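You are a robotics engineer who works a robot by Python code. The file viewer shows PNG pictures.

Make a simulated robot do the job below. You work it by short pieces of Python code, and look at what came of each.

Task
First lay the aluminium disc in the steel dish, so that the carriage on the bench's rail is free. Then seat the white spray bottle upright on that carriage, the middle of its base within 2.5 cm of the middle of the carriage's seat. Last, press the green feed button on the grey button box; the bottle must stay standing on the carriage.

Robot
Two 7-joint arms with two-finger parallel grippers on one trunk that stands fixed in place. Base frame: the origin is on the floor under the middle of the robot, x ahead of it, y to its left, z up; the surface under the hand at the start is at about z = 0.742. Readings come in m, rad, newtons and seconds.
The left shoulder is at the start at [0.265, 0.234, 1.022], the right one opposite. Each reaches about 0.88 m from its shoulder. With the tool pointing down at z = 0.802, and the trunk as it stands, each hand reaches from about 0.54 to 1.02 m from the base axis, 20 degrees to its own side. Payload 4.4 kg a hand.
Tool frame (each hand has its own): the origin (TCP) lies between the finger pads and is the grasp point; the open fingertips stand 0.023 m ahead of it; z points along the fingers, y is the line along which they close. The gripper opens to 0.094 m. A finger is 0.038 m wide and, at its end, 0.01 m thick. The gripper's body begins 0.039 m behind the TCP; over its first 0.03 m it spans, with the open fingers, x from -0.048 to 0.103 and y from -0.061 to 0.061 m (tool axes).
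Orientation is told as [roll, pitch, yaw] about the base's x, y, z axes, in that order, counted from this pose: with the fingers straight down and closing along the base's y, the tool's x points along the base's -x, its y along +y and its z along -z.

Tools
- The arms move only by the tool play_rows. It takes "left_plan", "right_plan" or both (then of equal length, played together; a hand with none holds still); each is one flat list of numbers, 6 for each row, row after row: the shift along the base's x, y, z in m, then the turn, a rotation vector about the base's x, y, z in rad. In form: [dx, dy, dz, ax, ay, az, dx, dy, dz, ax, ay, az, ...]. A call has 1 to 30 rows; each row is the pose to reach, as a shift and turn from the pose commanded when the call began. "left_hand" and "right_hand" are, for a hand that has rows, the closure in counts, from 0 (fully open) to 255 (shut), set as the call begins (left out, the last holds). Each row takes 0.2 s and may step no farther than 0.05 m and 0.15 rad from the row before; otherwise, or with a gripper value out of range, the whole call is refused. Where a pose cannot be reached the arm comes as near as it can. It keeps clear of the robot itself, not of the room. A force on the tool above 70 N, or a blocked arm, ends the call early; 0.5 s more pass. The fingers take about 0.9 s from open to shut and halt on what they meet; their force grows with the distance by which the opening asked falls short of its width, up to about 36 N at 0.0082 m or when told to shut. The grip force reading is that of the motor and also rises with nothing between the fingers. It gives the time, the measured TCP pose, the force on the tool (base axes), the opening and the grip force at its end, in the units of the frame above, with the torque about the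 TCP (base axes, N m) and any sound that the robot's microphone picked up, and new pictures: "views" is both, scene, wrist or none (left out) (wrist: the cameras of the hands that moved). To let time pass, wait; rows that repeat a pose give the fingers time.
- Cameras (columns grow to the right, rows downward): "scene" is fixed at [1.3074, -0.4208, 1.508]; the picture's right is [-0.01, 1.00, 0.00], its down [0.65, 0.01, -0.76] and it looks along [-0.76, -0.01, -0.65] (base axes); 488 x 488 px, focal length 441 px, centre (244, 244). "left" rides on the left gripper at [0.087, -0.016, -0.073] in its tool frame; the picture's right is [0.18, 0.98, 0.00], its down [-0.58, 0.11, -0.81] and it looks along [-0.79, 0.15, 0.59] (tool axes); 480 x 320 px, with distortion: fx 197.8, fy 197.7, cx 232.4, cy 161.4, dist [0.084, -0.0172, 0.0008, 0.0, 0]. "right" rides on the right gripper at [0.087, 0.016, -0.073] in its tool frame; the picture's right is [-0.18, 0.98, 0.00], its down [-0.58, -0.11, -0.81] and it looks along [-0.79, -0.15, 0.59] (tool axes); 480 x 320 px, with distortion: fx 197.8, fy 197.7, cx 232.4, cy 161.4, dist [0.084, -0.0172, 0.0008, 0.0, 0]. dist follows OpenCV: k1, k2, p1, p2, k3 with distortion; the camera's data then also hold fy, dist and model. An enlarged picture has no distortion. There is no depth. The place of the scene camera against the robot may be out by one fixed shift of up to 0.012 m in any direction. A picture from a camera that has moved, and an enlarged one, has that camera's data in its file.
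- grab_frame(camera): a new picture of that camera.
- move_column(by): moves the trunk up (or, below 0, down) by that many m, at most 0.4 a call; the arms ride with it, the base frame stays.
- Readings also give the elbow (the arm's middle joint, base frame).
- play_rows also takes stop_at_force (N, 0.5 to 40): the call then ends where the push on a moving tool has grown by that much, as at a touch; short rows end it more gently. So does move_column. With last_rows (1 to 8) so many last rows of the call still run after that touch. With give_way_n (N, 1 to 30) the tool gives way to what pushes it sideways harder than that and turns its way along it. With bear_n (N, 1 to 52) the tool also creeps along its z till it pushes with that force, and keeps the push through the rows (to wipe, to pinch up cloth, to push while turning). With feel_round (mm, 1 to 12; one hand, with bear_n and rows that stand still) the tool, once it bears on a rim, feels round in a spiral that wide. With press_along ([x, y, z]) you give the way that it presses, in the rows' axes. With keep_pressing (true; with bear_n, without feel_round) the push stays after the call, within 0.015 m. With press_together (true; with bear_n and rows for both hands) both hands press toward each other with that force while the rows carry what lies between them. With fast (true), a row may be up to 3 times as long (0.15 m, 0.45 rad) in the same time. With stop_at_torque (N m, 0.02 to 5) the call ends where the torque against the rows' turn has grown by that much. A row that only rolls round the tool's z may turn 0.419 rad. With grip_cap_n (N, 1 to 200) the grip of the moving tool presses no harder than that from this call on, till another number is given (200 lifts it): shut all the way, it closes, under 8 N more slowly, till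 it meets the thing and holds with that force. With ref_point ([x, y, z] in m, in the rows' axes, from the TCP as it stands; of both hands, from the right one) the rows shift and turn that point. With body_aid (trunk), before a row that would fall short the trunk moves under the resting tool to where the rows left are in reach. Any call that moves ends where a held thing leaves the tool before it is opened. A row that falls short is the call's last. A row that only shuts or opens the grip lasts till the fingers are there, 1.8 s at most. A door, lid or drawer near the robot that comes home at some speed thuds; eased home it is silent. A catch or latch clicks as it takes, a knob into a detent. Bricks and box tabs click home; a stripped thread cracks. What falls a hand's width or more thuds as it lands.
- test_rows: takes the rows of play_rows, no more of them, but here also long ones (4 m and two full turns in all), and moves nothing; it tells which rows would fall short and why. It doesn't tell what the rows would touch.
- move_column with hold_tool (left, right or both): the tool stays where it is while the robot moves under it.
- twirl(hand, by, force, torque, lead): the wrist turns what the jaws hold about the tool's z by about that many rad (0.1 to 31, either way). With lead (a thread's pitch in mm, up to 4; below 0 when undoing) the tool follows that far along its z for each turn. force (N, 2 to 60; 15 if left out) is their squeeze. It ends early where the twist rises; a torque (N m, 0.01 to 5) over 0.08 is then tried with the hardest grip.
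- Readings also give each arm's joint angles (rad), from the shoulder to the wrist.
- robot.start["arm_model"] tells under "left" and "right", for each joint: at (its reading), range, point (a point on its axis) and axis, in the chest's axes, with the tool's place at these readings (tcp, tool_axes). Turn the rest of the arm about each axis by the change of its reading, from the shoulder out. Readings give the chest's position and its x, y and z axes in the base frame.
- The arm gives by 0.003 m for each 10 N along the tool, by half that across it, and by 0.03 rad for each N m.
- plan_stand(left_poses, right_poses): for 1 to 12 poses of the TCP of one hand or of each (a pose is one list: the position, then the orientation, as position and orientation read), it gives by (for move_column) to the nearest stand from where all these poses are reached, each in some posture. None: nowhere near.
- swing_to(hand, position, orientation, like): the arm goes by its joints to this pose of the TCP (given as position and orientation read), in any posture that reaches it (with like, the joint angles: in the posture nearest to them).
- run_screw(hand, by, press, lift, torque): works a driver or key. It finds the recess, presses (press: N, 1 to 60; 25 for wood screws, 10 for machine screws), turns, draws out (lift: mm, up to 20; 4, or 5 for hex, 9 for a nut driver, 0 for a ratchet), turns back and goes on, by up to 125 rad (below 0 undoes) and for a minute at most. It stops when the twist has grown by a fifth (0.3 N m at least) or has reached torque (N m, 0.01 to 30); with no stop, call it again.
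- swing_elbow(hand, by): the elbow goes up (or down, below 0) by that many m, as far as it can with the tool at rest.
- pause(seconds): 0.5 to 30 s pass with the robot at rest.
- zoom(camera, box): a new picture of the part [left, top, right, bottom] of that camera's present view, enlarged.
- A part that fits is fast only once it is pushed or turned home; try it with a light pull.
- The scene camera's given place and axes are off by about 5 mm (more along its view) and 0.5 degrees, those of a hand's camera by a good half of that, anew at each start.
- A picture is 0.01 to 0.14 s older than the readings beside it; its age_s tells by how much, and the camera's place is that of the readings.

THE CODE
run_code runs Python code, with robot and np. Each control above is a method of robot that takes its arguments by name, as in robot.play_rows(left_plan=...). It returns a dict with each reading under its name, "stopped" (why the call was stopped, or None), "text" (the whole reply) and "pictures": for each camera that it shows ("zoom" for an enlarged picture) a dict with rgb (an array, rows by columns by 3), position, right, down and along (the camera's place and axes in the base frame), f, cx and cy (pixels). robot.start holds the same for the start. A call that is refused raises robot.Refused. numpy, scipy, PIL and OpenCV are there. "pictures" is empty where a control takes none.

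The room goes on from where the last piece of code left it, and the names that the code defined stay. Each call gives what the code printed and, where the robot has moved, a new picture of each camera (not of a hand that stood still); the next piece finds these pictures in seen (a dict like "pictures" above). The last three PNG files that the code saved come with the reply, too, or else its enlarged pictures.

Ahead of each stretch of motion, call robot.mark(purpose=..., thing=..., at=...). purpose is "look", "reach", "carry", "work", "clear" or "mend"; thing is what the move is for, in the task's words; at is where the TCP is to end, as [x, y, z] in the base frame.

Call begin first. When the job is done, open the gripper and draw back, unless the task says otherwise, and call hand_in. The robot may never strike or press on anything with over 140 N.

Request:
begin()

```text
The code runs in /workdir/runs/start0.
time: 0.0
left_position: [0.5232, -0.0469, 1.0615]
left_orientation: [-0.001, 0.001, 0.001]
left_wrist_force: [0.2, -1.1, 0.3]
left_ft_torque: [0.03, -0.01, 0.02]
left_gripper_width: 0.0938
left_finger_force: 0.1
left_joint angles: [2.393, 0.621, -0.831, 2.046, -1.23, 2.011, -1.094]
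left_elbow: [0.638, 0.2423, 1.0687]
right_position: [0.4384, -0.4613, 1.0273]
right_orientation: [-0.001, 0.001, 0.001]
right_wrist_force: [-0.6, 0.4, 0.4]
right_ft_torque: [-0.04, -0.01, 0.0]
right_gripper_width: 0.094
right_finger_force: 0.0
right_joint angles: [-0.321, 1.396, 1.695, 2.307, -1.14, 2.011, -2.52]
right_elbow: [0.1713, -0.6149, 1.0291]
trunk travel left (down, up): [-0.031, 0.357]
chest position: [0.215, -0.0005, 1.0217]
chest axes: [[0.7043, 0.0003, -0.7099], [-0.0004, 1.0, 0.0], [0.7099, 0.0003, 0.7043]]
at 0 s; pictures: scene, right, left
```

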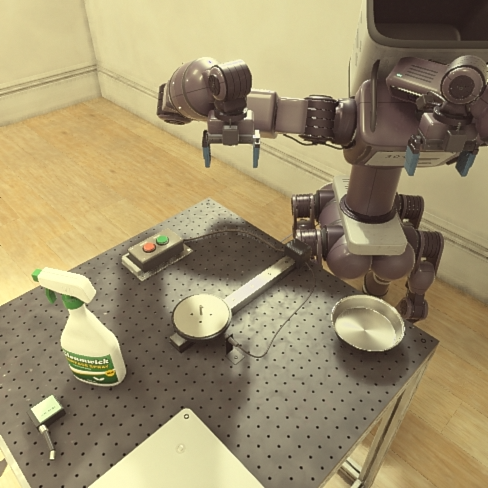

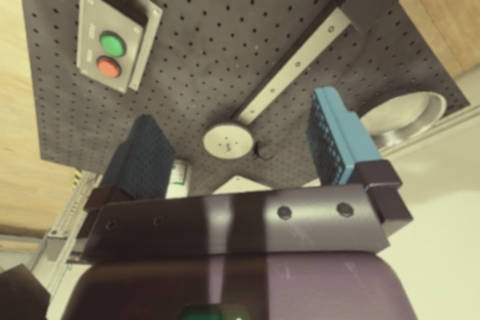

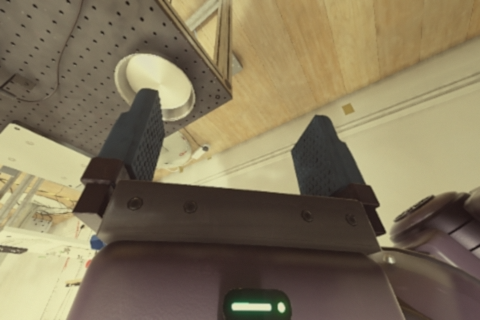

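```python
import PIL.Image as I
print(robot.start.keys())
for k,v in robot.start['pictures'].items():
    print(k,{a:b for a,b in v.items() if a!='rgb'})
print(robot.start['arm_model'])
z1=robot.zoom(camera='scene',box=[150,270,270,390])
z2=robot.zoom(camera='scene',box=[15,255,155,395])
z3=robot.zoom(camera='scene',box=[110,205,210,305])
print(z1['text'])
print({a:b for a,b in z1['pictures']['zoom'].items() if a!='rgb'}, z1['pictures']['zoom']['rgb'].shape)
```

```text
dict_keys(['stopped', 'text', 'time', 'left_position', 'left_orientation', 'left_wrist_force', 'left_ft_torque', 'left_gripper_width', 'left_finger_force', 'left_joint angles', 'left_elbow', 'right_position', 'right_orientation', 'right_wrist_force', 'right_ft_torque', 'right_gripper_width', 'right_finger_force', 'right_joint angles', 'right_elbow', 'trunk travel left (down, up)', 'chest position', 'chest axes', 'pictures', 'arm_model'])
scene {'position': array([ 1.3074, -0.4208,  1.508 ]), 'right': array([-0.013 ,  0.9999,  0.    ]), 'down': array([ 0.6512,  0.0085, -0.7588]), 'along': array([-0.7588, -0.0098, -0.6513]), 'f': 441.1, 'cx': 244.0, 'cy': 244.0, 'age_s': 0.054}
right {'position': array([ 0.3519, -0.4431,  1.0989]), 'right': array([0.1833, 0.983 , 0.0011]), 'down': array([ 0.5803, -0.1091,  0.8071]), 'along': array([ 0.7935, -0.1473, -0.5904]), 'f': 197.8, 'cx': 232.4, 'cy': 161.4, 'fy': 197.7, 'dist': array([ 0.084 , -0.0172,  0.0008,  0.    ,  0.    ]), 'model': 'radial', 'age_s': 0.047}
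left {'position': array([ 0.435 , -0.0619,  1.1334]), 'right': array([-1.871e-01,  9.824e-01,  5.000e-04]), 'down': array([0.5818, 0.1104, 0.8058]), 'along': array([ 0.7915,  0.1511, -0.5922]), 'f': 197.8, 'cx': 232.4, 'cy': 161.4, 'fy': 197.7, 'dist': array([ 0.084 , -0.0172,  0.0008,  0.    ,  0.    ]), 'model': 'radial', 'age_s': 0.034}
{'left': {'at': [2.3932, 0.62116, -0.83008, 2.04483, -1.22976, 2.00992, -1.0945], 'range': [[-1.15192, 2.96706], [-0.40143, 2.56563], [-2.56563, 2.56563], [0.03491, 2.51327], [-2.86234, 2.86234], [-2.00713, 2.00713], [-3.00197, 3.00197]], 'point': [[0.02, 0.1708, 0.0], [0.0349, 0.2336, 0.0362], [0.1074, 0.2444, 0.1213], [0.266, 0.2424, 0.3323], [0.2137, 0.1438, 0.36], [0.0741, -0.0453, 0.3613], [0.1132, -0.0453, 0.3225]], 'axis': [[0.0, -0.9553, -0.2955], [-0.7328, -0.2011, 0.6501], [-0.6457, -0.096, -0.7576], [0.6857, -0.5094, -0.5199], [0.5936, 0.8047, -0.0055], [0.6262, -0.4577, 0.6312], [-0.7098, 0.0001, 0.7044]], 'slides': [False, False, False, False, False, False, False], 'tcp': [0.1891, -0.0453, 0.2472], 'tool_axes': [[-0.7044, -0.0008, -0.7098], [-0.0005, 1.0, -0.0007], [0.7098, -0.0001, -0.7044]]}, 'right': {'at': [-0.32079, 1.39591, 1.69419, 2.30663, -1.139, 2.00992, -2.5206], 'range': [[-1.15192, 2.96706], [-0.40143, 2.56563], [-2.56563, 2.56563], [0.03491, 2.51327], [-2.86234, 2.86234], [-2.00713, 2.00713], [-3.00197, 3.00197]], 'point': [[0.02, -0.1708, 0.0], [0.0131, -0.2445, 0.0011], [-0.0031, -0.3543, -0.016], [-0.0358, -0.6161, -0.025], [-0.0118, -0.5845, 0.083], [0.0391, -0.4607, 0.2762], [0.0782, -0.4607, 0.2374]], 'axis': [[0.0, -0.9553, 0.2955], [-0.949, 0.0932, 0.3013], [-0.1442, -0.9779, -0.1517], [-0.9763, 0.1156, 0.1831], [0.2165, 0.5269, 0.8219], [-0.4099, 0.8131, -0.4134], [0.7099, -0.0001, -0.7043]], 'slides':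 [False, False, False, False, False, False, False], 'tcp': [0.1541, -0.4607, 0.1621], 'tool_axes': [[-0.7043, -0.0003, -0.7099], [-0.0001, 1.0, -0.0003], [0.7099, -0.0001, -0.7043]]}}
4.07 times; it has an f, cx and cy of its own
{'position': array([ 1.3074, -0.4208,  1.508 ]), 'right': array([-0.013 ,  0.9999,  0.    ]), 'down': array([ 0.6512,  0.0085, -0.7588]), 'along': array([-0.7588, -0.0098, -0.6513]), 'f': 1793.8, 'cx': 382.3, 'cy': -105.7, 'age_s': 0.054} (488, 488, 3)
at 0 s; pictures: 002_zoom.png, 003_zoom.png, 004_zoom.png
```

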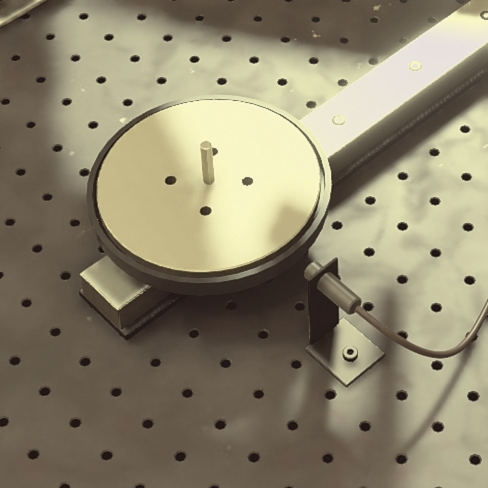

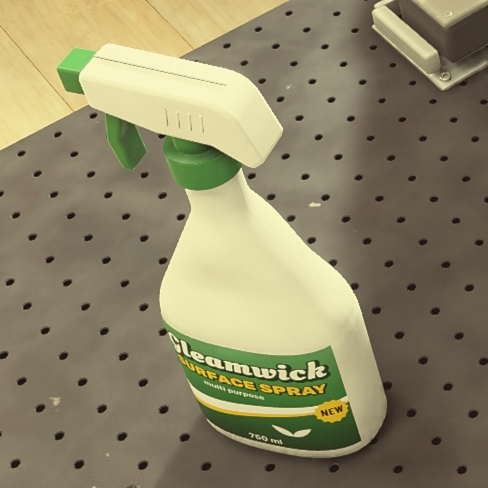

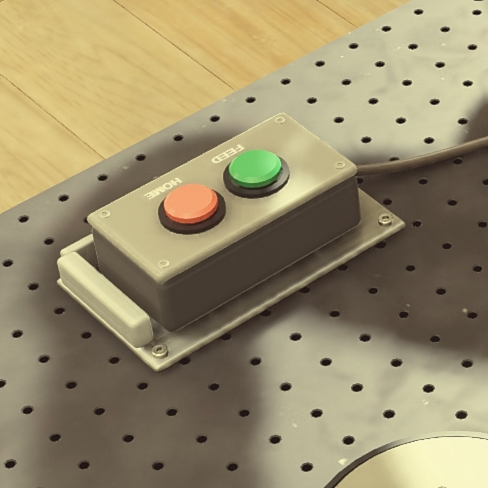

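```python
z4=robot.zoom(camera='scene',box=[315,270,425,380])
z5=robot.zoom(camera='right',box=[190,105,280,175])
z6=robot.zoom(camera='right',box=[60,0,180,100])
for z in (z4,z5,z6): print({a:b for a,b in z['pictures']['zoom'].items() if a!='rgb'}, z['pictures']['zoom']['rgb'].shape)
```

```text
{'position': array([ 1.3074, -0.4208,  1.508 ]), 'right': array([-0.013 ,  0.9999,  0.    ]), 'down': array([ 0.6512,  0.0085, -0.7588]), 'along': array([-0.7588, -0.0098, -0.6513]), 'f': 1956.9, 'cx': -315.0, 'cy': -115.3, 'age_s': 0.054} (488, 488, 3)
{'position': array([ 0.3519, -0.4431,  1.0989]), 'right': array([0.1833, 0.983 , 0.0011]), 'down': array([ 0.5803, -0.1091,  0.8071]), 'along': array([ 0.7935, -0.1473, -0.5904]), 'f': 908.2, 'cx': 228.1, 'cy': 257.4, 'age_s': 0.047} (320, 480, 3)
{'position': array([ 0.3519, -0.4431,  1.0989]), 'right': array([0.1833, 0.983 , 0.0011]), 'down': array([ 0.5803, -0.1091,  0.8071]), 'along': array([ 0.7935, -0.1473, -0.5904]), 'f': 660.5, 'cx': 596.5, 'cy': 514.9, 'age_s': 0.047} (320, 480, 3)
at 0 s; pictures: 005_zoom.png, 006_zoom.png, 007_zoom.png
```

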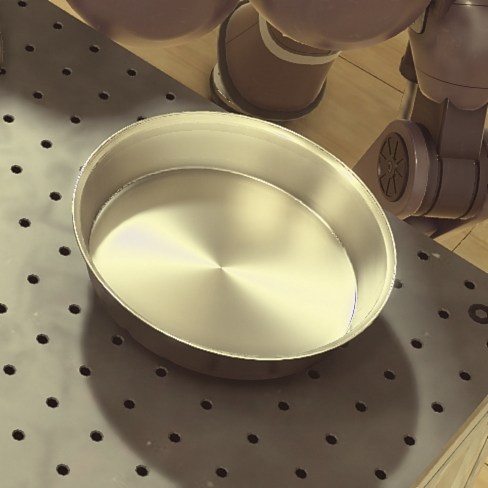

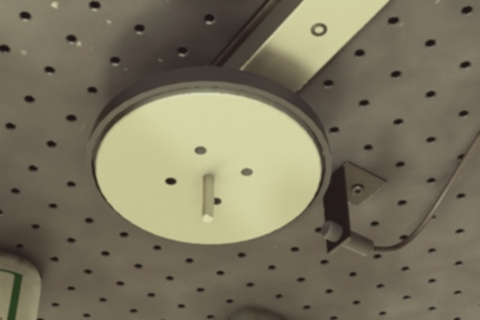

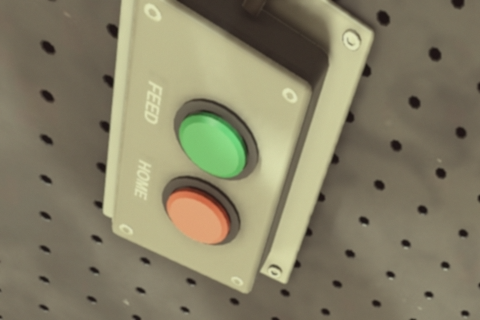

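```python
import cv2
np.set_printoptions(precision=4,suppress=True)
def P(z): return z['pictures']['zoom']
def ray(c,u,v):
    if 'dist' in c and c['dist'] is not None:
        K=np.array([[c['f'],0,c['cx']],[0,c.get('fy',c['f']),c['cy']],[0,0,1]])
        x,y=cv2.undistortPoints(np.array([[[u,v]]],float),K,np.array(c['dist'],float))[0,0]
    else:
        x=(u-c['cx'])/c['f'];y=(v-c['cy'])/c['f']
    d=np.array(c['along'])+x*np.array(c['right'])+y*np.array(c['down'])
    return np.array(c['position']),d/np.linalg.norm(d)
def onz(c,u,v,z):
    o,d=ray(c,u,v);return o+d*(z-o[2])/d[2]
def tri(*obs):
    A=np.zeros((3,3));b=np.zeros(3);rs=[]
    for c,u,v in obs:
        o,d=ray(c,u,v);M=np.eye(3)-np.outer(d,d);A+=M;b+=M@o;rs.append((o,M))
    p=np.linalg.solve(A,b)
    return p,[round(float(np.linalg.norm(M@(p-o))),4) for o,M in rs]
def proj(c,p):
    q=np.array(p)-c['position'];x=q@c['right']/(q@c['along']);y=q@c['down']/(q@c['along'])
    if 'dist' in c:
        k1,k2,p1,p2,k3=c['dist'];r=x*x+y*y;s=1+k1*r+k2*r*r
        x,y=x*s+2*p1*x*y+p2*(r+2*x*x),y*s+p1*(r+2*y*y)+2*p2*x*y
    return np.array([c['cx']+c['f']*x,c['cy']+c.get('fy',c['f'])*y])
S1,S2,S3,S4,R5,R6=map(P,(z1,z2,z3,z4,z5,z6))
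print('pin top',tri((S1,206.5,145),(R5,207.5,218)))
print('pin base',tri((S1,209,181),(R5,209,176)))
print('hole l',tri((S1,170.5,180.5),(R5,170.5,181)))
print('hole r',tri((S1,247.5,181),(R5,246.5,172)))
print('hole far',tri((S1,205.5,210.5),(R5,217,201)))
print('hole near',tri((S1,213,151),(R5,200.5,150)))
print('green',tri((S3,255,166),(R6,211,147)))
print('red',tri((S3,190,202),(R6,197,218)))
print('screw',tri((S3,280,119),(R6,152.5,12)))
print('screw',tri((S3,340,164),(R6,289.5,95)))
print('screw',tri((S3,104.5,213.5),(R6,126,230)))
print('screw',tri((S3,164,263.5),(R6,237,281)))
print('rail screw',tri((S1,339,120),(R5,319,29.5)))
print('sensor screw',tri((S1,350,353),(R5,357.5,189)))
print('dish',onz(S4,221,267,0.745))
```

```text
pin top (array([ 0.6981, -0.518 ,  0.8156]), [0.0002, 0.0002])
pin base (array([ 0.6983, -0.5181,  0.7877]), [0.0007, 0.0007])
hole l (array([ 0.6983, -0.5383,  0.7878]), [0.0005, 0.0005])
hole r (array([ 0.6983, -0.4982,  0.7881]), [0.0005, 0.0005])
hole far (array([ 0.7183, -0.5179,  0.7883]), [0.0008, 0.0008])
hole near (array([ 0.678, -0.518,  0.788]), [0.0004, 0.0004])
green (array([ 0.4586, -0.6374,  0.7934]), [0.0004, 0.0004])
red (array([ 0.4871, -0.6659,  0.7931]), [0.0006, 0.0006])
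screw (array([ 0.4111, -0.6319,  0.7863]), [0.0007, 0.0007])
screw (array([ 0.448 , -0.5952,  0.7863]), [0.0006, 0.0006])
screw (array([ 0.4891, -0.71  ,  0.7866]), [0.0006, 0.0006])
screw (array([ 0.5259, -0.673 ,  0.7865]), [0.0004, 0.0004])
rail screw (array([ 0.6334, -0.4529,  0.764 ]), [0.0007, 0.0007])
sensor screw (array([ 0.7733, -0.4432,  0.7454]), [0.0007, 0.0007])
dish [ 0.7013 -0.1672  0.745 ]
at 0 s; pictures: none, as the robot has not moved
```

```python
from scipy.optimize import least_squares
def circ(c,pts,z):
    Q=np.array([onz(c,u,v,z)[:2] for u,v in pts])
    r=least_squares(lambda p:np.linalg.norm(Q-p[:2],axis=1)-p[2],[*Q.mean(0),0.05]);return r.x,np.abs(r.fun).max()
print('disc',circ(S1,[(97,185),(320,180),(208,99),(205,272)],0.788))
print('seat',circ(S1,[(87,190),(331,180),(208,94),(205,283)],0.786))
for z in (0.77,0.775,0.78,0.785):
    print('dish rim',z,circ(S4,[(73,205),(397,265),(200,111),(265,359),(120,130),(340,162),(130,315)],z))
print('dish floor',circ(S4,[(90,240),(190,168),(356,295),(290,195),(130,184)],0.745))
za=robot.zoom(camera='scene',box=[22,255,107,340])
zb=robot.zoom(camera='scene',box=[52,315,137,400])
zc=robot.zoom(camera='scene',box=[215,220,335,340])
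```

```text
disc (array([ 0.6986, -0.5188,  0.058 ]), np.float64(0.00017500085565629736))
seat (array([ 0.6984, -0.5186,  0.0634]), np.float64(0.0001224679800232581))
dish rim 0.77 (array([ 0.6977, -0.1659,  0.0761]), np.float64(0.0008593655005703221))
dish rim 0.775 (array([ 0.7018, -0.1677,  0.0756]), np.float64(0.0008535432419198019))
dish rim 0.78 (array([ 0.7059, -0.1694,  0.075 ]), np.float64(0.0008477209818869291))
dish rim 0.785 (array([ 0.7101, -0.1711,  0.0745]), np.float64(0.0008418987231746111))
dish floor (array([ 0.7014, -0.1671,  0.0636]), np.float64(2.713133786111377e-05))
at 0 s; pictures: 008_zoom.png, 009_zoom.png, 010_zoom.png
```

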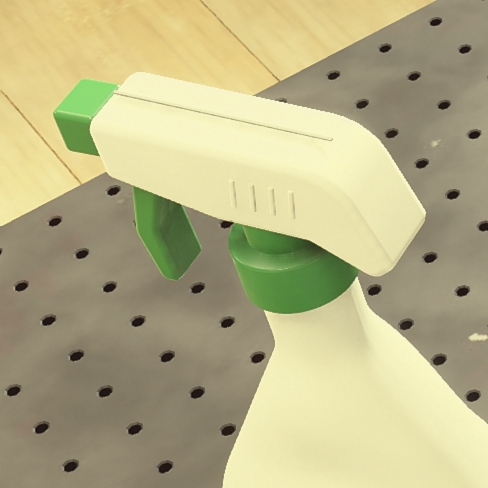

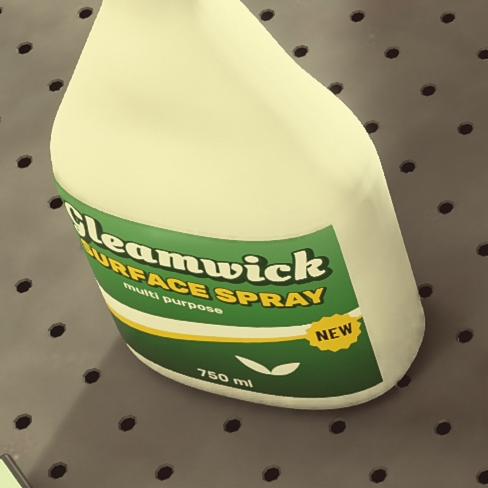

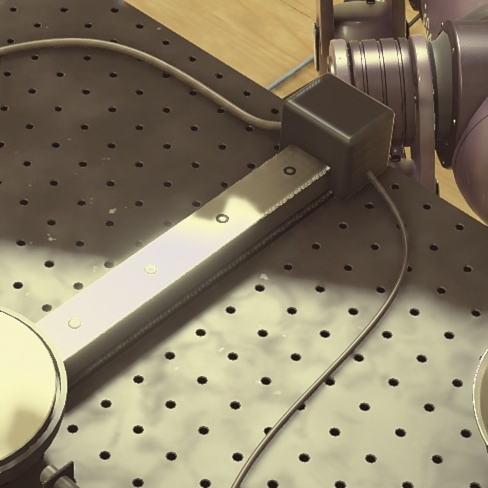

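```python
SA,SB,SC=map(P,(za,zb,zc))
for uv in [(128,352),(150,372),(200,391),(250,402),(310,409),(360,404),(395,385),(415,355)]:
    print(uv,onz(SB,*uv,0.746))
print('rail',[onz(SC,*uv,0.764) for uv in [(74,323),(151,269),(222,218),(289,171),(303,155)]])
for z in (0.96,0.98,1.0,1.02):
    print(z,'head seam',onz(SA,115,92,z),onz(SA,332,140,z))
for z in (0.9,0.92,0.94,0.96):
    print(z,'cap',onz(SA,230,250,z),onz(SA,357,265,z))
zd=robot.zoom(camera='right',box=[150,150,210,205])
ze=robot.zoom(camera='left',box=[100,40,210,130])
```

```text
(128, 352) [ 0.8232 -0.7606  0.746 ]
(150, 372) [ 0.8308 -0.7508  0.746 ]
(200, 391) [ 0.8378 -0.7317  0.746 ]
(250, 402) [ 0.8418 -0.7137  0.746 ]
(310, 409) [ 0.8441 -0.6929  0.746 ]
(360, 404) [ 0.842  -0.6765  0.746 ]
(395, 385) [ 0.8347 -0.6664  0.746 ]
(415, 355) [ 0.8231 -0.6621  0.746 ]
rail [array([ 0.6331, -0.4539,  0.764 ]), array([ 0.5911, -0.4111,  0.764 ]), array([ 0.549 , -0.3691,  0.764 ]), array([ 0.5077, -0.3271,  0.764 ]), array([ 0.4932, -0.3177,  0.764 ])]
0.96 head seam [ 0.7475 -0.7876  0.96  ] [ 0.7675 -0.7142  0.96  ]
0.98 head seam [ 0.7679 -0.7742  0.98  ] [ 0.7872 -0.7035  0.98  ]
1.0 head seam [ 0.7884 -0.7608  1.    ] [ 0.8069 -0.6927  1.    ]
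1.02 head seam [ 0.8088 -0.7475  1.02  ] [ 0.8266 -0.682   1.02  ]
0.9 cap [ 0.7583 -0.7644  0.9   ] [ 0.7642 -0.7217  0.9   ]
0.92 cap [ 0.7764 -0.7531  0.92  ] [ 0.7821 -0.7118  0.92  ]
0.94 cap [ 0.7945 -0.7418  0.94  ] [ 0.8    -0.7019  0.94  ]
0.96 cap [ 0.8125 -0.7305  0.96  ] [ 0.8178 -0.692   0.96  ]
at 0 s; pictures: 011_zoom.png, 012_zoom.png
```

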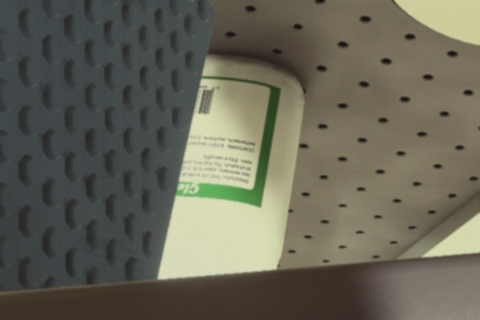

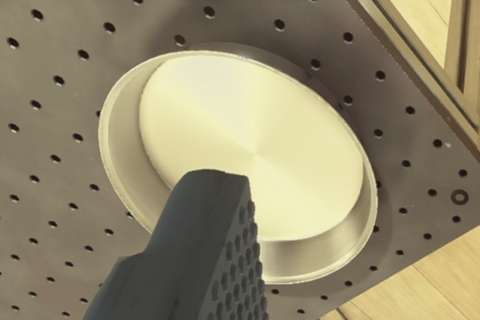

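```python
from scipy.spatial.transform import Rotation as Ro, Slerp
RD,LE=P(zd),P(ze)
print('dish centre',tri((S4,221,267),(LE,254,154)))
print('bottle back edge',[onz(RD,*uv,0.746) for uv in [(208,55),(240,55),(270,62),(295,76)]])
R0=np.diag([-1.,1,-1])
def ori(e): return Ro.from_euler('xyz',e)
def tool(heading,tilt):
    # fingers lean by tilt from straight down toward the heading; camera on the upper/back side
    return Ro.from_euler('z',heading)*Ro.from_euler('y',-tilt)
def rows_of(p0,r0,ps,rs):
    out=[]
    for p,r in zip(ps,rs): out+= list(np.array(p)-p0)+list((r*r0.inv()).as_rotvec())
    return [float(x) for x in out]
st=robot.start
p0=np.array(st['right_position']);r0=ori(st['right_orientation'])
d=np.radians
ps=[[0.698,-0.518,0.87],[0.698,-0.518,0.815],[0.698,-0.518,0.87],[0.7016,-0.167,0.87],[0.7016,-0.167,0.78],[0.7016,-0.167,0.87]]
print(robot.test_rows(right_plan=rows_of(p0,r0,ps,[ori([0,0,0])]*6))['text'])
for tl in (0,20,35,50,70):
  for flip in (0,1):
    F=Ro.from_euler('z',np.pi*flip)
    ra=tool(d(-105),d(tl))*F; rb=tool(d(-45),d(tl))*F
    a=robot.plan_stand(right_poses=[[0.81,-0.715,0.99,*ra.as_euler('xyz')],[0.81,-0.715,1.06,*ra.as_euler('xyz')],[0.698,-0.518,1.03,*rb.as_euler('xyz')]])
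    print(tl,flip,a['text'])
```

```text
dish centre (array([ 0.7051, -0.1673,  0.7492]), [0.0014, 0.0014])
bottle back edge [array([ 0.7851, -0.697 ,  0.746 ]), array([ 0.7881, -0.6809,  0.746 ]), array([ 0.7966, -0.6681,  0.746 ]), array([ 0.8107, -0.6599,  0.746 ])]
every row is in reach
0 0 by: None
0 1 by: None
20 0 by: None
20 1 by: None
35 0 by: None
35 1 by: None
50 0 by: None
50 1 by: None
70 0 by: None
70 1 by: None
at 0 s; pictures: scene
```

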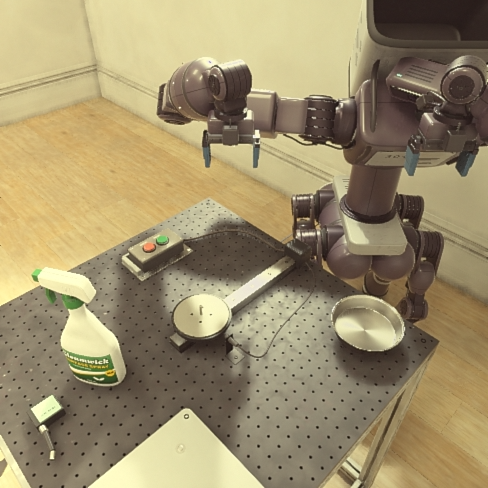

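```python
AM=robot.start['arm_model']['right']
CH=np.array(st['chest position']);CA=np.array(st['chest axes']).T
q0=np.array(AM['at']);rng=np.array(AM['range']);pts=np.array(AM['point']);axs=np.array(AM['axis']);axs/=np.linalg.norm(axs,axis=1)[:,None]
def fk(q,all=False):
    R=np.eye(3);t=np.zeros(3);J=[]
    for i in range(7):
        J.append(CH+CA@(R@pts[i]+t))
        Ri=Ro.from_rotvec(axs[i]*(q[i]-q0[i])).as_matrix()
        t=t+R@(pts[i]-Ri@pts[i]);R=R@Ri
    p=CH+CA@(R@np.array(AM['tcp'])+t);T=CA@R@np.array(AM['tool_axes']).T
    return (p,T,J) if all else (p,T)
print(fk(q0,True))
def ik(p,r,qi):
    T=r.as_matrix()@R0
    def f(q):
        a,B=fk(q);return np.r_[a-p,0.2*Ro.from_matrix(B@T.T).as_rotvec(),1e-4*(q-qi)]
    s=least_squares(f,np.clip(qi,rng[:,0]+1e-3,rng[:,1]-1e-3),bounds=(rng[:,0],rng[:,1]),max_nfev=80)
    return s.x,np.linalg.norm(s.fun[:6])
qd,e=ik(np.array([0.698,-0.518,0.815]),ori([0,0,0]),q0);print(qd,e)
for hd in (-105,-90,-75,-60,-45,-15):
  for tl in (0,30,50,70,90):
    ra=tool(d(hd),d(tl))
    q,e=ik(np.array([0.81,-0.715,0.985]),ra,qd)
    a=robot.plan_stand(right_poses=[[0.81,-0.715,0.985,*ra.as_euler('xyz')]])
    print(hd,tl,q,round(e,4),a['text'])
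```

```text
(array([ 0.4388, -0.4611,  1.0265]), array([[-1.    , -0.0007,  0.    ],
       [-0.0007,  1.    , -0.0001],
       [ 0.    , -0.0001, -1.    ]]), [array([ 0.2292, -0.1713,  1.0075]), array([ 0.2251, -0.245 ,  1.0132]), array([ 0.2016, -0.3548,  1.0126]), array([ 0.1723, -0.6166,  1.0295]), array([ 0.2658, -0.585 ,  1.0885]), array([ 0.4388, -0.4611,  1.1885]), array([ 0.4388, -0.4611,  1.1334])])
[-0.7854  1.9962  1.2726  1.5857 -1.3585  1.2238 -2.8559] 1.7627909358592623e-07
-105 0 [-0.6084  2.509   0.2676  0.1855 -0.2554  1.5495 -1.9605] 0.0315 by: None
-105 30 [-0.7002  2.5656  1.0006  0.1844 -1.399   1.5041 -1.8171] 0.0068 by: None
-105 50 [-0.6567  2.5096  1.0046  0.4666 -1.7989  1.493  -1.5715] 0.0 by: None
-105 70 [-0.6689  2.5081  0.9282  0.6129 -2.0869  1.5322 -1.3913] 0.0 by: None
-105 90 [-0.7204  2.5608  0.7797  0.6276 -2.268   1.5764 -1.2644] 0.0 by: None
-90 0 [-0.6084  2.5111  0.245   0.1844 -0.2328  1.5496 -2.2246] 0.0315 by: None
-90 30 [-0.6163  2.3974  1.1487  0.5131 -1.5924  1.4261 -1.8883] 0.0 by: None
-90 50 [-0.5919  2.3128  1.1399  0.8241 -2.0041  1.4059 -1.6015] 0.0 by: 0.0
-90 70 [-0.6439  2.3032  1.1229  0.958  -2.3564  1.4548 -1.4004] 0.0 by: 0.0
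-90 90 [-0.6795  2.3435  0.9989  0.9852 -2.6145  1.5232 -1.2276] 0.0 by: 0.0
-75 0 [-0.6098  2.5083  0.2787  0.1844 -0.2654  1.5504 -2.4833] 0.0315 by: None
-75 30 [-0.5844  2.2779  1.2133  0.7135 -1.6518  1.3369 -2.0406] 0.0 by: None
-75 50 [-0.6445  2.1785  1.3038  1.0142 -2.1131  1.2856 -1.7363] 0.0 by: 0.0
-75 70 [-0.6677  2.1579  1.2291  1.1627 -2.4905  1.2942 -1.4663] 0.0 by: 0.0
-75 90 [-0.7479  2.1825  1.1818  1.1965 -2.8404  1.3738 -1.2406] 0.0 by: 0.0
-60 0 [-0.6088  2.5044  0.3171  0.1878 -0.3047  1.5497 -2.7409] 0.0315 by: None
-60 30 [-0.5883  2.1974  1.2716  0.8189 -1.6438  1.248  -2.2588] 0.0 by: 0.0
-60 50 [-0.6338  2.0805  1.3163  1.1296 -2.095   1.1097 -1.9112] 0.0 by: 0.0
-60 70 [-0.717   2.0409  1.3117  1.2891 -2.5593  1.0732 -1.554 ] 0.0 by: 0.0
-60 90 [-0.2124  2.1446  0.5072  1.3517 -2.8623  1.1215 -1.0676] 0.0 by: 0.0
-45 0 [-0.6126  2.5024  0.351   0.1851 -0.3357  1.5518 -2.9999] 0.0315 by: None
-45 30 [-0.6061  2.1426  1.3172  0.8655 -1.5734  1.1668 -2.5276] 0.0 by: 0.0
-45 50 [-0.6526  2.0049  1.3471  1.1828 -2.0026  0.9238 -2.1576] 0.0 by: 0.0
-45 70 [-0.6139  1.9508  1.2035  1.3511 -2.5565  0.7992 -1.6598] 0.0 by: 0.0
-45 90 [ 0.0062  2.5656 -0.3252  1.4144 -2.8623  0.8024 -0.3382] 0.0112 by: 0.0
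-15 0 [-0.8649  2.2247  1.7814  0.6985 -1.5777  1.5768 -3.002 ] 0.0624 by: None
-15 30 [-1.1519  2.0636  2.0325  0.9556 -1.5761  1.1274 -3.002 ] 0.0205 by: None
-15 50 [ 0.1998  1.9417  0.4391  1.1605 -1.3615  0.6443 -3.002 ] 0.0018 by: 0.0
-15 70 [-0.6783  1.8616  1.2395  1.2735 -1.8626  0.2135 -2.542 ] 0.0 by: 0.0
-15 90 [ 0.7286  1.3102  0.5197  1.3888 -2.3035  0.3446 -2.8707] 0.0 by: 0.0
at 0 s; pictures: scene
```

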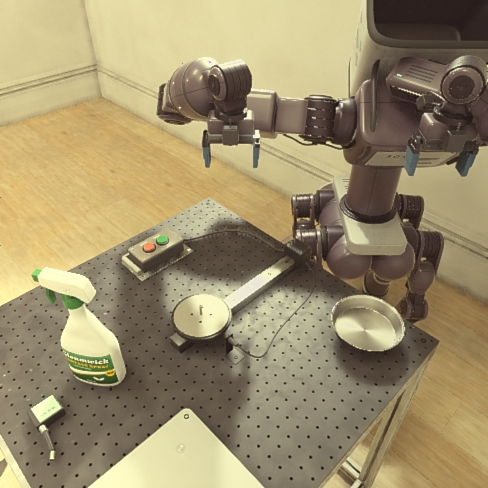

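```python
bu=np.array([0.263,0.965,0]);bu/=np.linalg.norm(bu);bn=np.array([bu[1],-bu[0],0]);bc=np.array([0.8106,-0.7138,0])
def prof(c,u,v,off):
    o,dd=ray(c,u,v);t=((bc+off*bn-o)@bn)/(dd@bn);p=o+t*dd;return np.array([(p-bc)@bu,p[2]])
for n,uv,off in [('seam f',(115,92),0),('seam b',(332,140),0),('rear near low',(380,276),.015),('rear far',(425,215),-.015),('front low',(108,177),.015),('low mid',(300,236),.015),('rib top',(232,181),.015),('rib bot',(235,206),.015),('rib4 top',(290,191),.015),('rib4 bot',(293,219),.015),('top far f',(135,72),-.012),('top far b',(350,116),-.012),('trigger tip',(176,279),.007),('trigger back',(201,248),-.007),('cap bottom',(283,313),.018),('cap top',(270,272),.018),('neck l',(275,345),0),('neck r',(368,305),0)]:
    print(n,prof(SA,*uv,off))
for n,uv,off in [('shoulder r',(372,135),0),('shoulder l',(50,155),0),('base r',(425,320),0),('label 750',(225,379),.03),('label top',(190,236),.03),('multi',(172,298),.03)]:
    print(n,prof(SB,*uv,off))
for uv in [(128,352),(150,372),(200,391),(250,402),(310,409),(360,404),(395,385),(415,355)]:
    p=onz(SB,*uv,0.746)-bc;print(p@bu,p@bn)
for uv in [(208,55),(240,55),(270,62),(295,76)]:
    p=onz(RD,*uv,0.746)-bc;print(p@bu,p@bn)
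for tl in (50,60,70,80):
  for flip in (0,1):
    F=Ro.from_euler('z',np.pi*flip)
    ra=tool(d(-105),d(tl))*F; rb=tool(d(-45),d(tl))*F
    y=ori([0,0,-1.57*flip]);y2=ori([0,0,-3*flip])
    ps=[[0.7016,-0.167,0.87],[0.8,-0.4,1.0],[0.835,-0.62,1.01],[0.81,-0.714,0.99],[0.81,-0.714,1.05],[0.698,-0.518,1.05],[0.698,-0.518,1.03]]
    rs=[y,y2,ra,ra,ra,rb,rb]
    try: print(tl,flip,robot.test_rows(right_plan=rows_of(p0,r0,ps,rs))['text'])
    except Exception as e: print(e)
```

```text
seam f [-0.041   1.0112]
seam b [0.0281 1.0113]
rear near low [0.0429 0.9763]
rear far [0.0376 0.9686]
front low [-0.0392  0.9924]
low mid [0.0203 0.9858]
rib top [0.004  1.0032]
rib bot [0.0017 0.9925]
rib4 top [0.0225 1.0045]
rib4 bot [0.02   0.9927]
top far f [-0.0443  1.0071]
top far b [0.0256 1.0085]
trigger tip [-0.0393  0.9409]
trigger back [-0.0407  0.9393]
cap bottom [0.0072 0.9527]
cap top [0.0082 0.9704]
neck l [-0.0196  0.9094]
neck r [0.0207 0.9405]
shoulder r [0.0642 0.8734]
shoulder l [-0.0672  0.8151]
base r [0.063  0.7733]
label 750 [0.0016 0.7569]
label top [0.0106 0.841 ]
multi [-0.0067  0.8004]
-0.041848625879143175 0.02447876222513562
-0.03035448008126793 0.02923420005060262
-0.010126952954279352 0.030984246033396712
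0.008278411975257203 0.030035094738790066
0.02901846593961167 0.026827627673989815
0.04424173404802376 0.02051254655499204
0.05211404226578833 0.01077612913849961
0.053157917515287104 -0.0015315254305617724
0.009537868630440571 -0.029041140475665993
0.0257973399477264 -0.030348781776991636
0.040393129629193 -0.025486308668894075
0.05208666970232993 -0.014050181452074864
50 0 every row is in reach
50 1 right hand would fall short: row 3, 4, 5, 6, 7 (row 3: joint 2, 6 at its end (1 is at the shoulder); short by 0.129 m and 2.496 rad; another posture of the arm reaches the last pose; with body_aid the robot looks for a place from which the rows are in reach)
60 0 every row is in reach
60 1 right hand would fall short: row 3, 4, 5, 6, 7 (row 3: joint 2, 6 at its end (1 is at the shoulder); short by 0.14 m and 2.705 rad; another posture of the arm reaches the last pose; with body_aid the robot looks for a place from which the rows are in reach)
70 0 every row is in reach
70 1 right hand would fall short: row 3, 4, 5, 6 (row 3: joint 2, 6 at its end (1 is at the shoulder); short by 0.148 m and 2.862 rad; another posture of the arm reaches the last pose; with body_aid the robot looks for a place from which the rows are in reach)
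80 0 every row is in reach
80 1 right hand would fall short: row 3, 4, 5, 6 (row 3: joint 2, 6 at its end (1 is at the shoulder); short by 0.154 m and 2.985 rad; another posture of the arm reaches the last pose; with body_aid the robot looks for a place from which the rows are in reach)
at 0 s; pictures: scene
```

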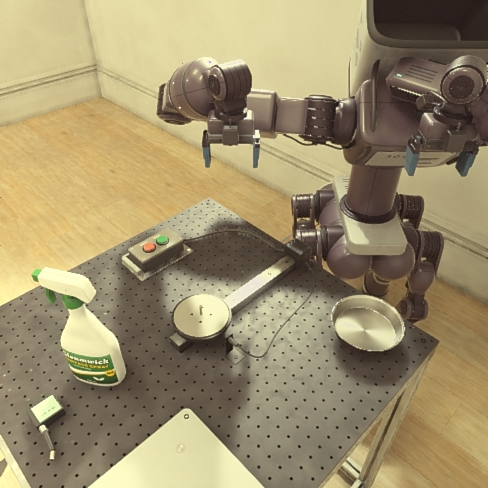

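```python
cmd={'p':p0.copy(),'r':r0}
def path(wps,vmax=0.04,wmax=0.12,blend=0.04,nmin=3):
    # polyline with rounded corners, eased in and out
    Ps=[cmd['p']]+[np.array(w[0],float) for w in wps];Rs=[cmd['r']]+[w[1] for w in wps]
    L=[max(np.linalg.norm(Ps[i+1]-Ps[i]),(Rs[i+1]*Rs[i].inv()).magnitude()*vmax/wmax,1e-6) for i in range(len(wps))]
    S=np.r_[0,np.cumsum(L)];sl=Slerp(S,Ro.concatenate(Rs));Ps=np.array(Ps)
    lin=lambda s:np.array([np.interp(s,S,Ps[:,k]) for k in range(3)])
    def at(s):
        for i in range(1,len(S)-1):
            b=min(blend,L[i-1]/2,L[i]/2)
            if abs(s-S[i])<b:
                t=(s-S[i]+b)/(2*b);return (1-t)**2*lin(S[i]-b)+2*t*(1-t)*Ps[i]+t*t*lin(S[i]+b)
        return lin(s)
    n=nmin
    while True:
        k=np.arange(n);w=np.minimum(1,np.minimum(k+1,n-k)/3.0);w=w/w.sum()*S[-1]
        if w.max()<=vmax:break
        n+=1
    ss=np.minimum(np.cumsum(w),S[-1])
    return [at(s) for s in ss],[sl(s) for s in ss]
def show(o):
    print('stopped:',o['stopped'],'t',o['time'])
    for k in ('right_position','right_orientation','right_wrist_force','right_ft_torque','right_gripper_width','right_finger_force','right_joint angles','right_elbow'): print(' ',k,o.get(k))
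    for l in o['text'].split('\n'):
        if not l.startswith(('left_','right_','time','chest axes')): print('  |',l)
def go(wps,hand=None,vmax=0.04,wmax=0.12,blend=0.04,nmin=3,hold=0,test=False,**kw):
    ps,rs=path(wps,vmax,wmax,blend,nmin);ps+= [ps[-1]]*hold;rs+=[rs[-1]]*hold
    rows=rows_of(cmd['p'],cmd['r'],ps,rs)
    if test: print(len(ps),robot.test_rows(right_plan=rows)['text']);return
    if hand is not None: kw['right_hand']=hand
    o=robot.play_rows(right_plan=rows,**kw)
    if o['stopped']: cmd['p']=np.array(o['right_position']);cmd['r']=ori(o['right_orientation'])
    else: cmd['p']=ps[-1].copy();cmd['r']=rs[-1]
    show(o);return o
rD=ori([0,0,d(-35)])
robot.mark(purpose='reach',thing='aluminium disc',at=[0.6983,-0.5182,0.815])
o=go([([0.69,-0.5165,0.895],rD),([0.6983,-0.5182,0.86],rD)],hand=130)
```

```text
stopped: None t 2.6
  right_position [0.7009, -0.5173, 0.8577]
  right_orientation [0.002, 0.005, -0.611]
  right_wrist_force [0.1, -0.1, 0.7]
  right_ft_torque [0.0, 0.04, -0.02]
  right_gripper_width 0.046
  right_finger_force 0.1
  right_joint angles [-0.653, 1.974, 1.251, 1.583, -1.344, 1.339, -2.25]
  right_elbow [0.3692, -0.5858, 1.0952]
  | right joints allow a turn about the tool's z of: [5.236, -0.698]
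  | trunk travel left (down, up): [-0.031, 0.357]
  | chest position: [0.2154, -0.0006, 1.0213]
at 3 s; pictures: scene, right
```

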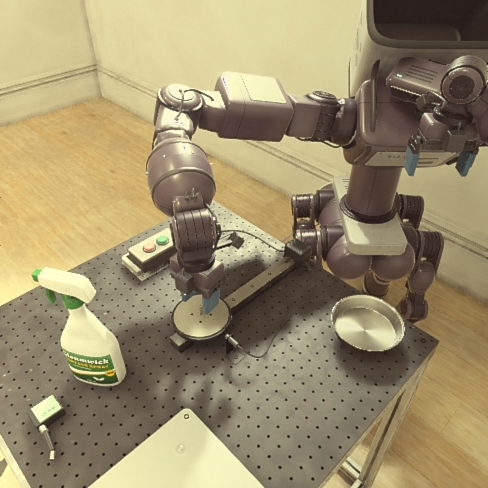

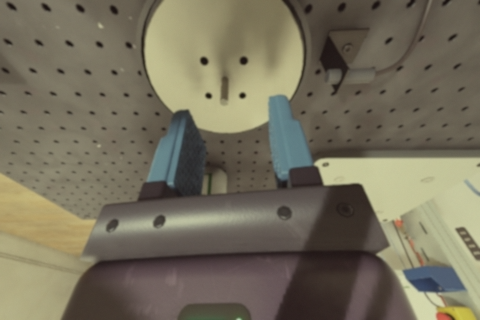

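```python
C1=seen['right'];print({a:b for a,b in C1.items() if a!='rgb'})
R7=P(robot.zoom(camera='right',box=[180,45,270,115]))
for n,p in [('pin top',[0.6981,-0.518,0.8156]),('base',[0.6983,-0.5181,0.7877]),('l',[0.6983,-0.5383,0.7878]),('r',[0.6983,-0.4982,0.7881]),('far',[0.7183,-0.5179,0.7883]),('near',[0.678,-0.518,0.788])]: print(n,proj(R7,p))
S5=P(robot.zoom(camera='scene',box=[160,265,245,350]))
R8=P(robot.zoom(camera='right',box=[185,150,260,200]))
```

```text
{'position': array([ 0.6387, -0.453 ,  0.9328]), 'right': array([0.7161, 0.698 , 0.0014]), 'down': array([ 0.4145, -0.4268,  0.8038]), 'along': array([ 0.5616, -0.575 , -0.595 ]), 'f': 197.8, 'cx': 232.4, 'cy': 161.4, 'fy': 197.7, 'dist': array([ 0.084 , -0.0172,  0.0008,  0.    ,  0.    ]), 'model': 'radial', 'age_s': 0.034}
pin top [254.3376 258.6668]
base [256.6711 155.7208]
l [179.7434 230.0656]
r [344.5227  72.5859]
far [338.3257 228.5282]
near [162.3233  72.4431]
at 3 s; pictures: 067_zoom.png, 068_zoom.png, 069_zoom.png
```

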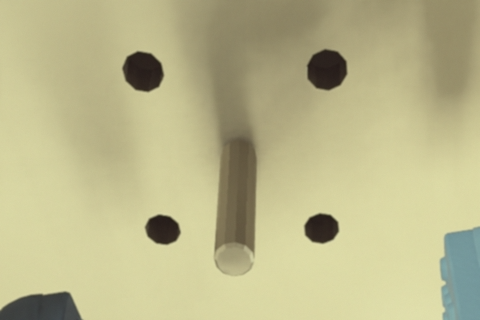

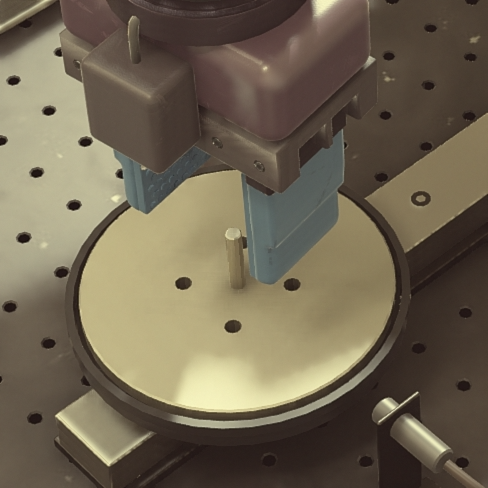

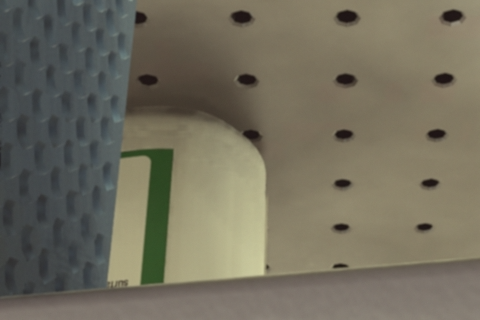

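```python
print({a:b for a,b in R7.items() if a!='rgb'})
for n,a,b,c in [('pin top',(206.5,145),(207.5,218),(234,259)),('l',(170.5,180.5),(170.5,181),(162.5,229)),('r',(247.5,181),(246.5,172),(327,69.5)),('far',(205.5,210.5),(217,201),(321.5,228)),('near',(213,151),(200.5,150),(143,71))]:
    print(n,tri((S1,*a),(R7,*c)),tri((R5,*b),(R7,*c)))
R9=P(robot.zoom(camera='right',box=[135,80,335,215]))
S6=P(robot.zoom(camera='scene',box=[395,110,480,195]))
```

```text
{'position': array([ 0.6387, -0.453 ,  0.9328]), 'right': array([0.7161, 0.698 , 0.0014]), 'down': array([ 0.4145, -0.4268,  0.8038]), 'along': array([ 0.5616, -0.575 , -0.595 ]), 'f': 935.4, 'cx': 274.3, 'cy': 537.3, 'age_s': 0.034}
pin top (array([ 0.6965, -0.5195,  0.8146]), [0.0011, 0.0011]) (array([ 0.6936, -0.5172,  0.8197]), [0.0006, 0.0006])
l (array([ 0.6965, -0.5399,  0.7866]), [0.001, 0.001]) (array([ 0.6939, -0.537 ,  0.7923]), [0.0006, 0.0006])
r (array([ 0.6966, -0.4995,  0.7865]), [0.0007, 0.0007]) (array([ 0.6941, -0.4977,  0.7923]), [0.0007, 0.0007])
far (array([ 0.7168, -0.5197,  0.787 ]), [0.0008, 0.0008]) (array([ 0.7128, -0.5166,  0.7935]), [0.0009, 0.0009])
near (array([ 0.6762, -0.5195,  0.7867]), [0.001, 0.001]) (array([ 0.6745, -0.5174,  0.7918]), [0.0007, 0.0007])
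at 3 s; pictures: 070_zoom.png, 071_zoom.png
```

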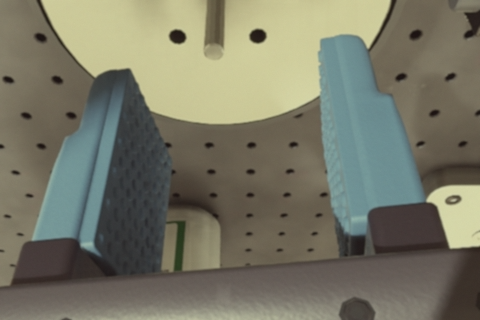

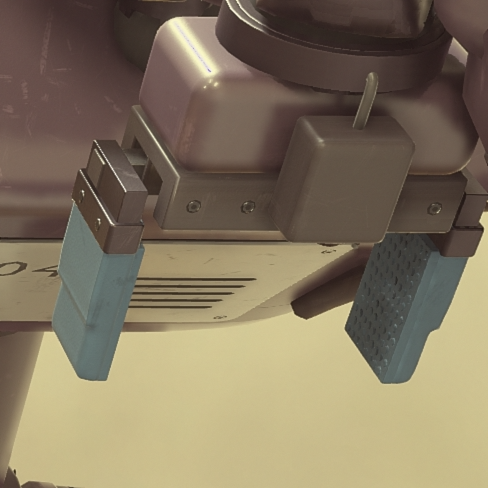

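```python
c0=robot.start['pictures']['right'];T0=r0.as_matrix()@R0
camt=T0.T@(c0['position']-p0);camR=T0.T@np.array([c0['right'],c0['down'],c0['along']]).T
def tool_from_cam(c):
    T=np.array([c['right'],c['down'],c['along']]).T@camR.T;return c['position']-T@camt,T
def overlay(c,p,T,w,name,sc=2):
    im=cv2.resize(np.ascontiguousarray(c['rgb']),None,fx=sc,fy=sc,interpolation=cv2.INTER_CUBIC)
    for s in (-1,1):
        cs=[(-.019,s*w/2),(.019,s*w/2),(.019,s*(w/2+.01)),(-.019,s*(w/2+.01))]
        for i in range(4):
            a=cs[i];b=cs[(i+1)%4]
            f=lambda x,y,z:tuple(int(round(v*sc)) for v in proj(c,p+T@np.array([x,y,z])))
            cv2.line(im,f(*a,.023),f(*b,.023),(255,0,0),1);cv2.line(im,f(*a,.023),f(*a,0),(255,0,0),1)
    I.fromarray(im).save(name)
pc,Tc=tool_from_cam(C1);print(pc,Tc,camt)
overlay(R9,pc,Tc,0.046,'a.png');overlay(S5,pc,Tc,0.046,'b.png')
overlay(S6,np.array(st['left_position']),ori(st['left_orientation']).as_matrix()@R0,0.094,'c.png')
```

```text
[ 0.6987 -0.5174  0.8607] [[-0.818   0.5752 -0.0052]
 [ 0.5752  0.818   0.004 ]
 [ 0.0064  0.0003 -1.    ]] [ 0.0866  0.0182 -0.0715]
at 3 s; pictures: a.png, b.png, c.png
```

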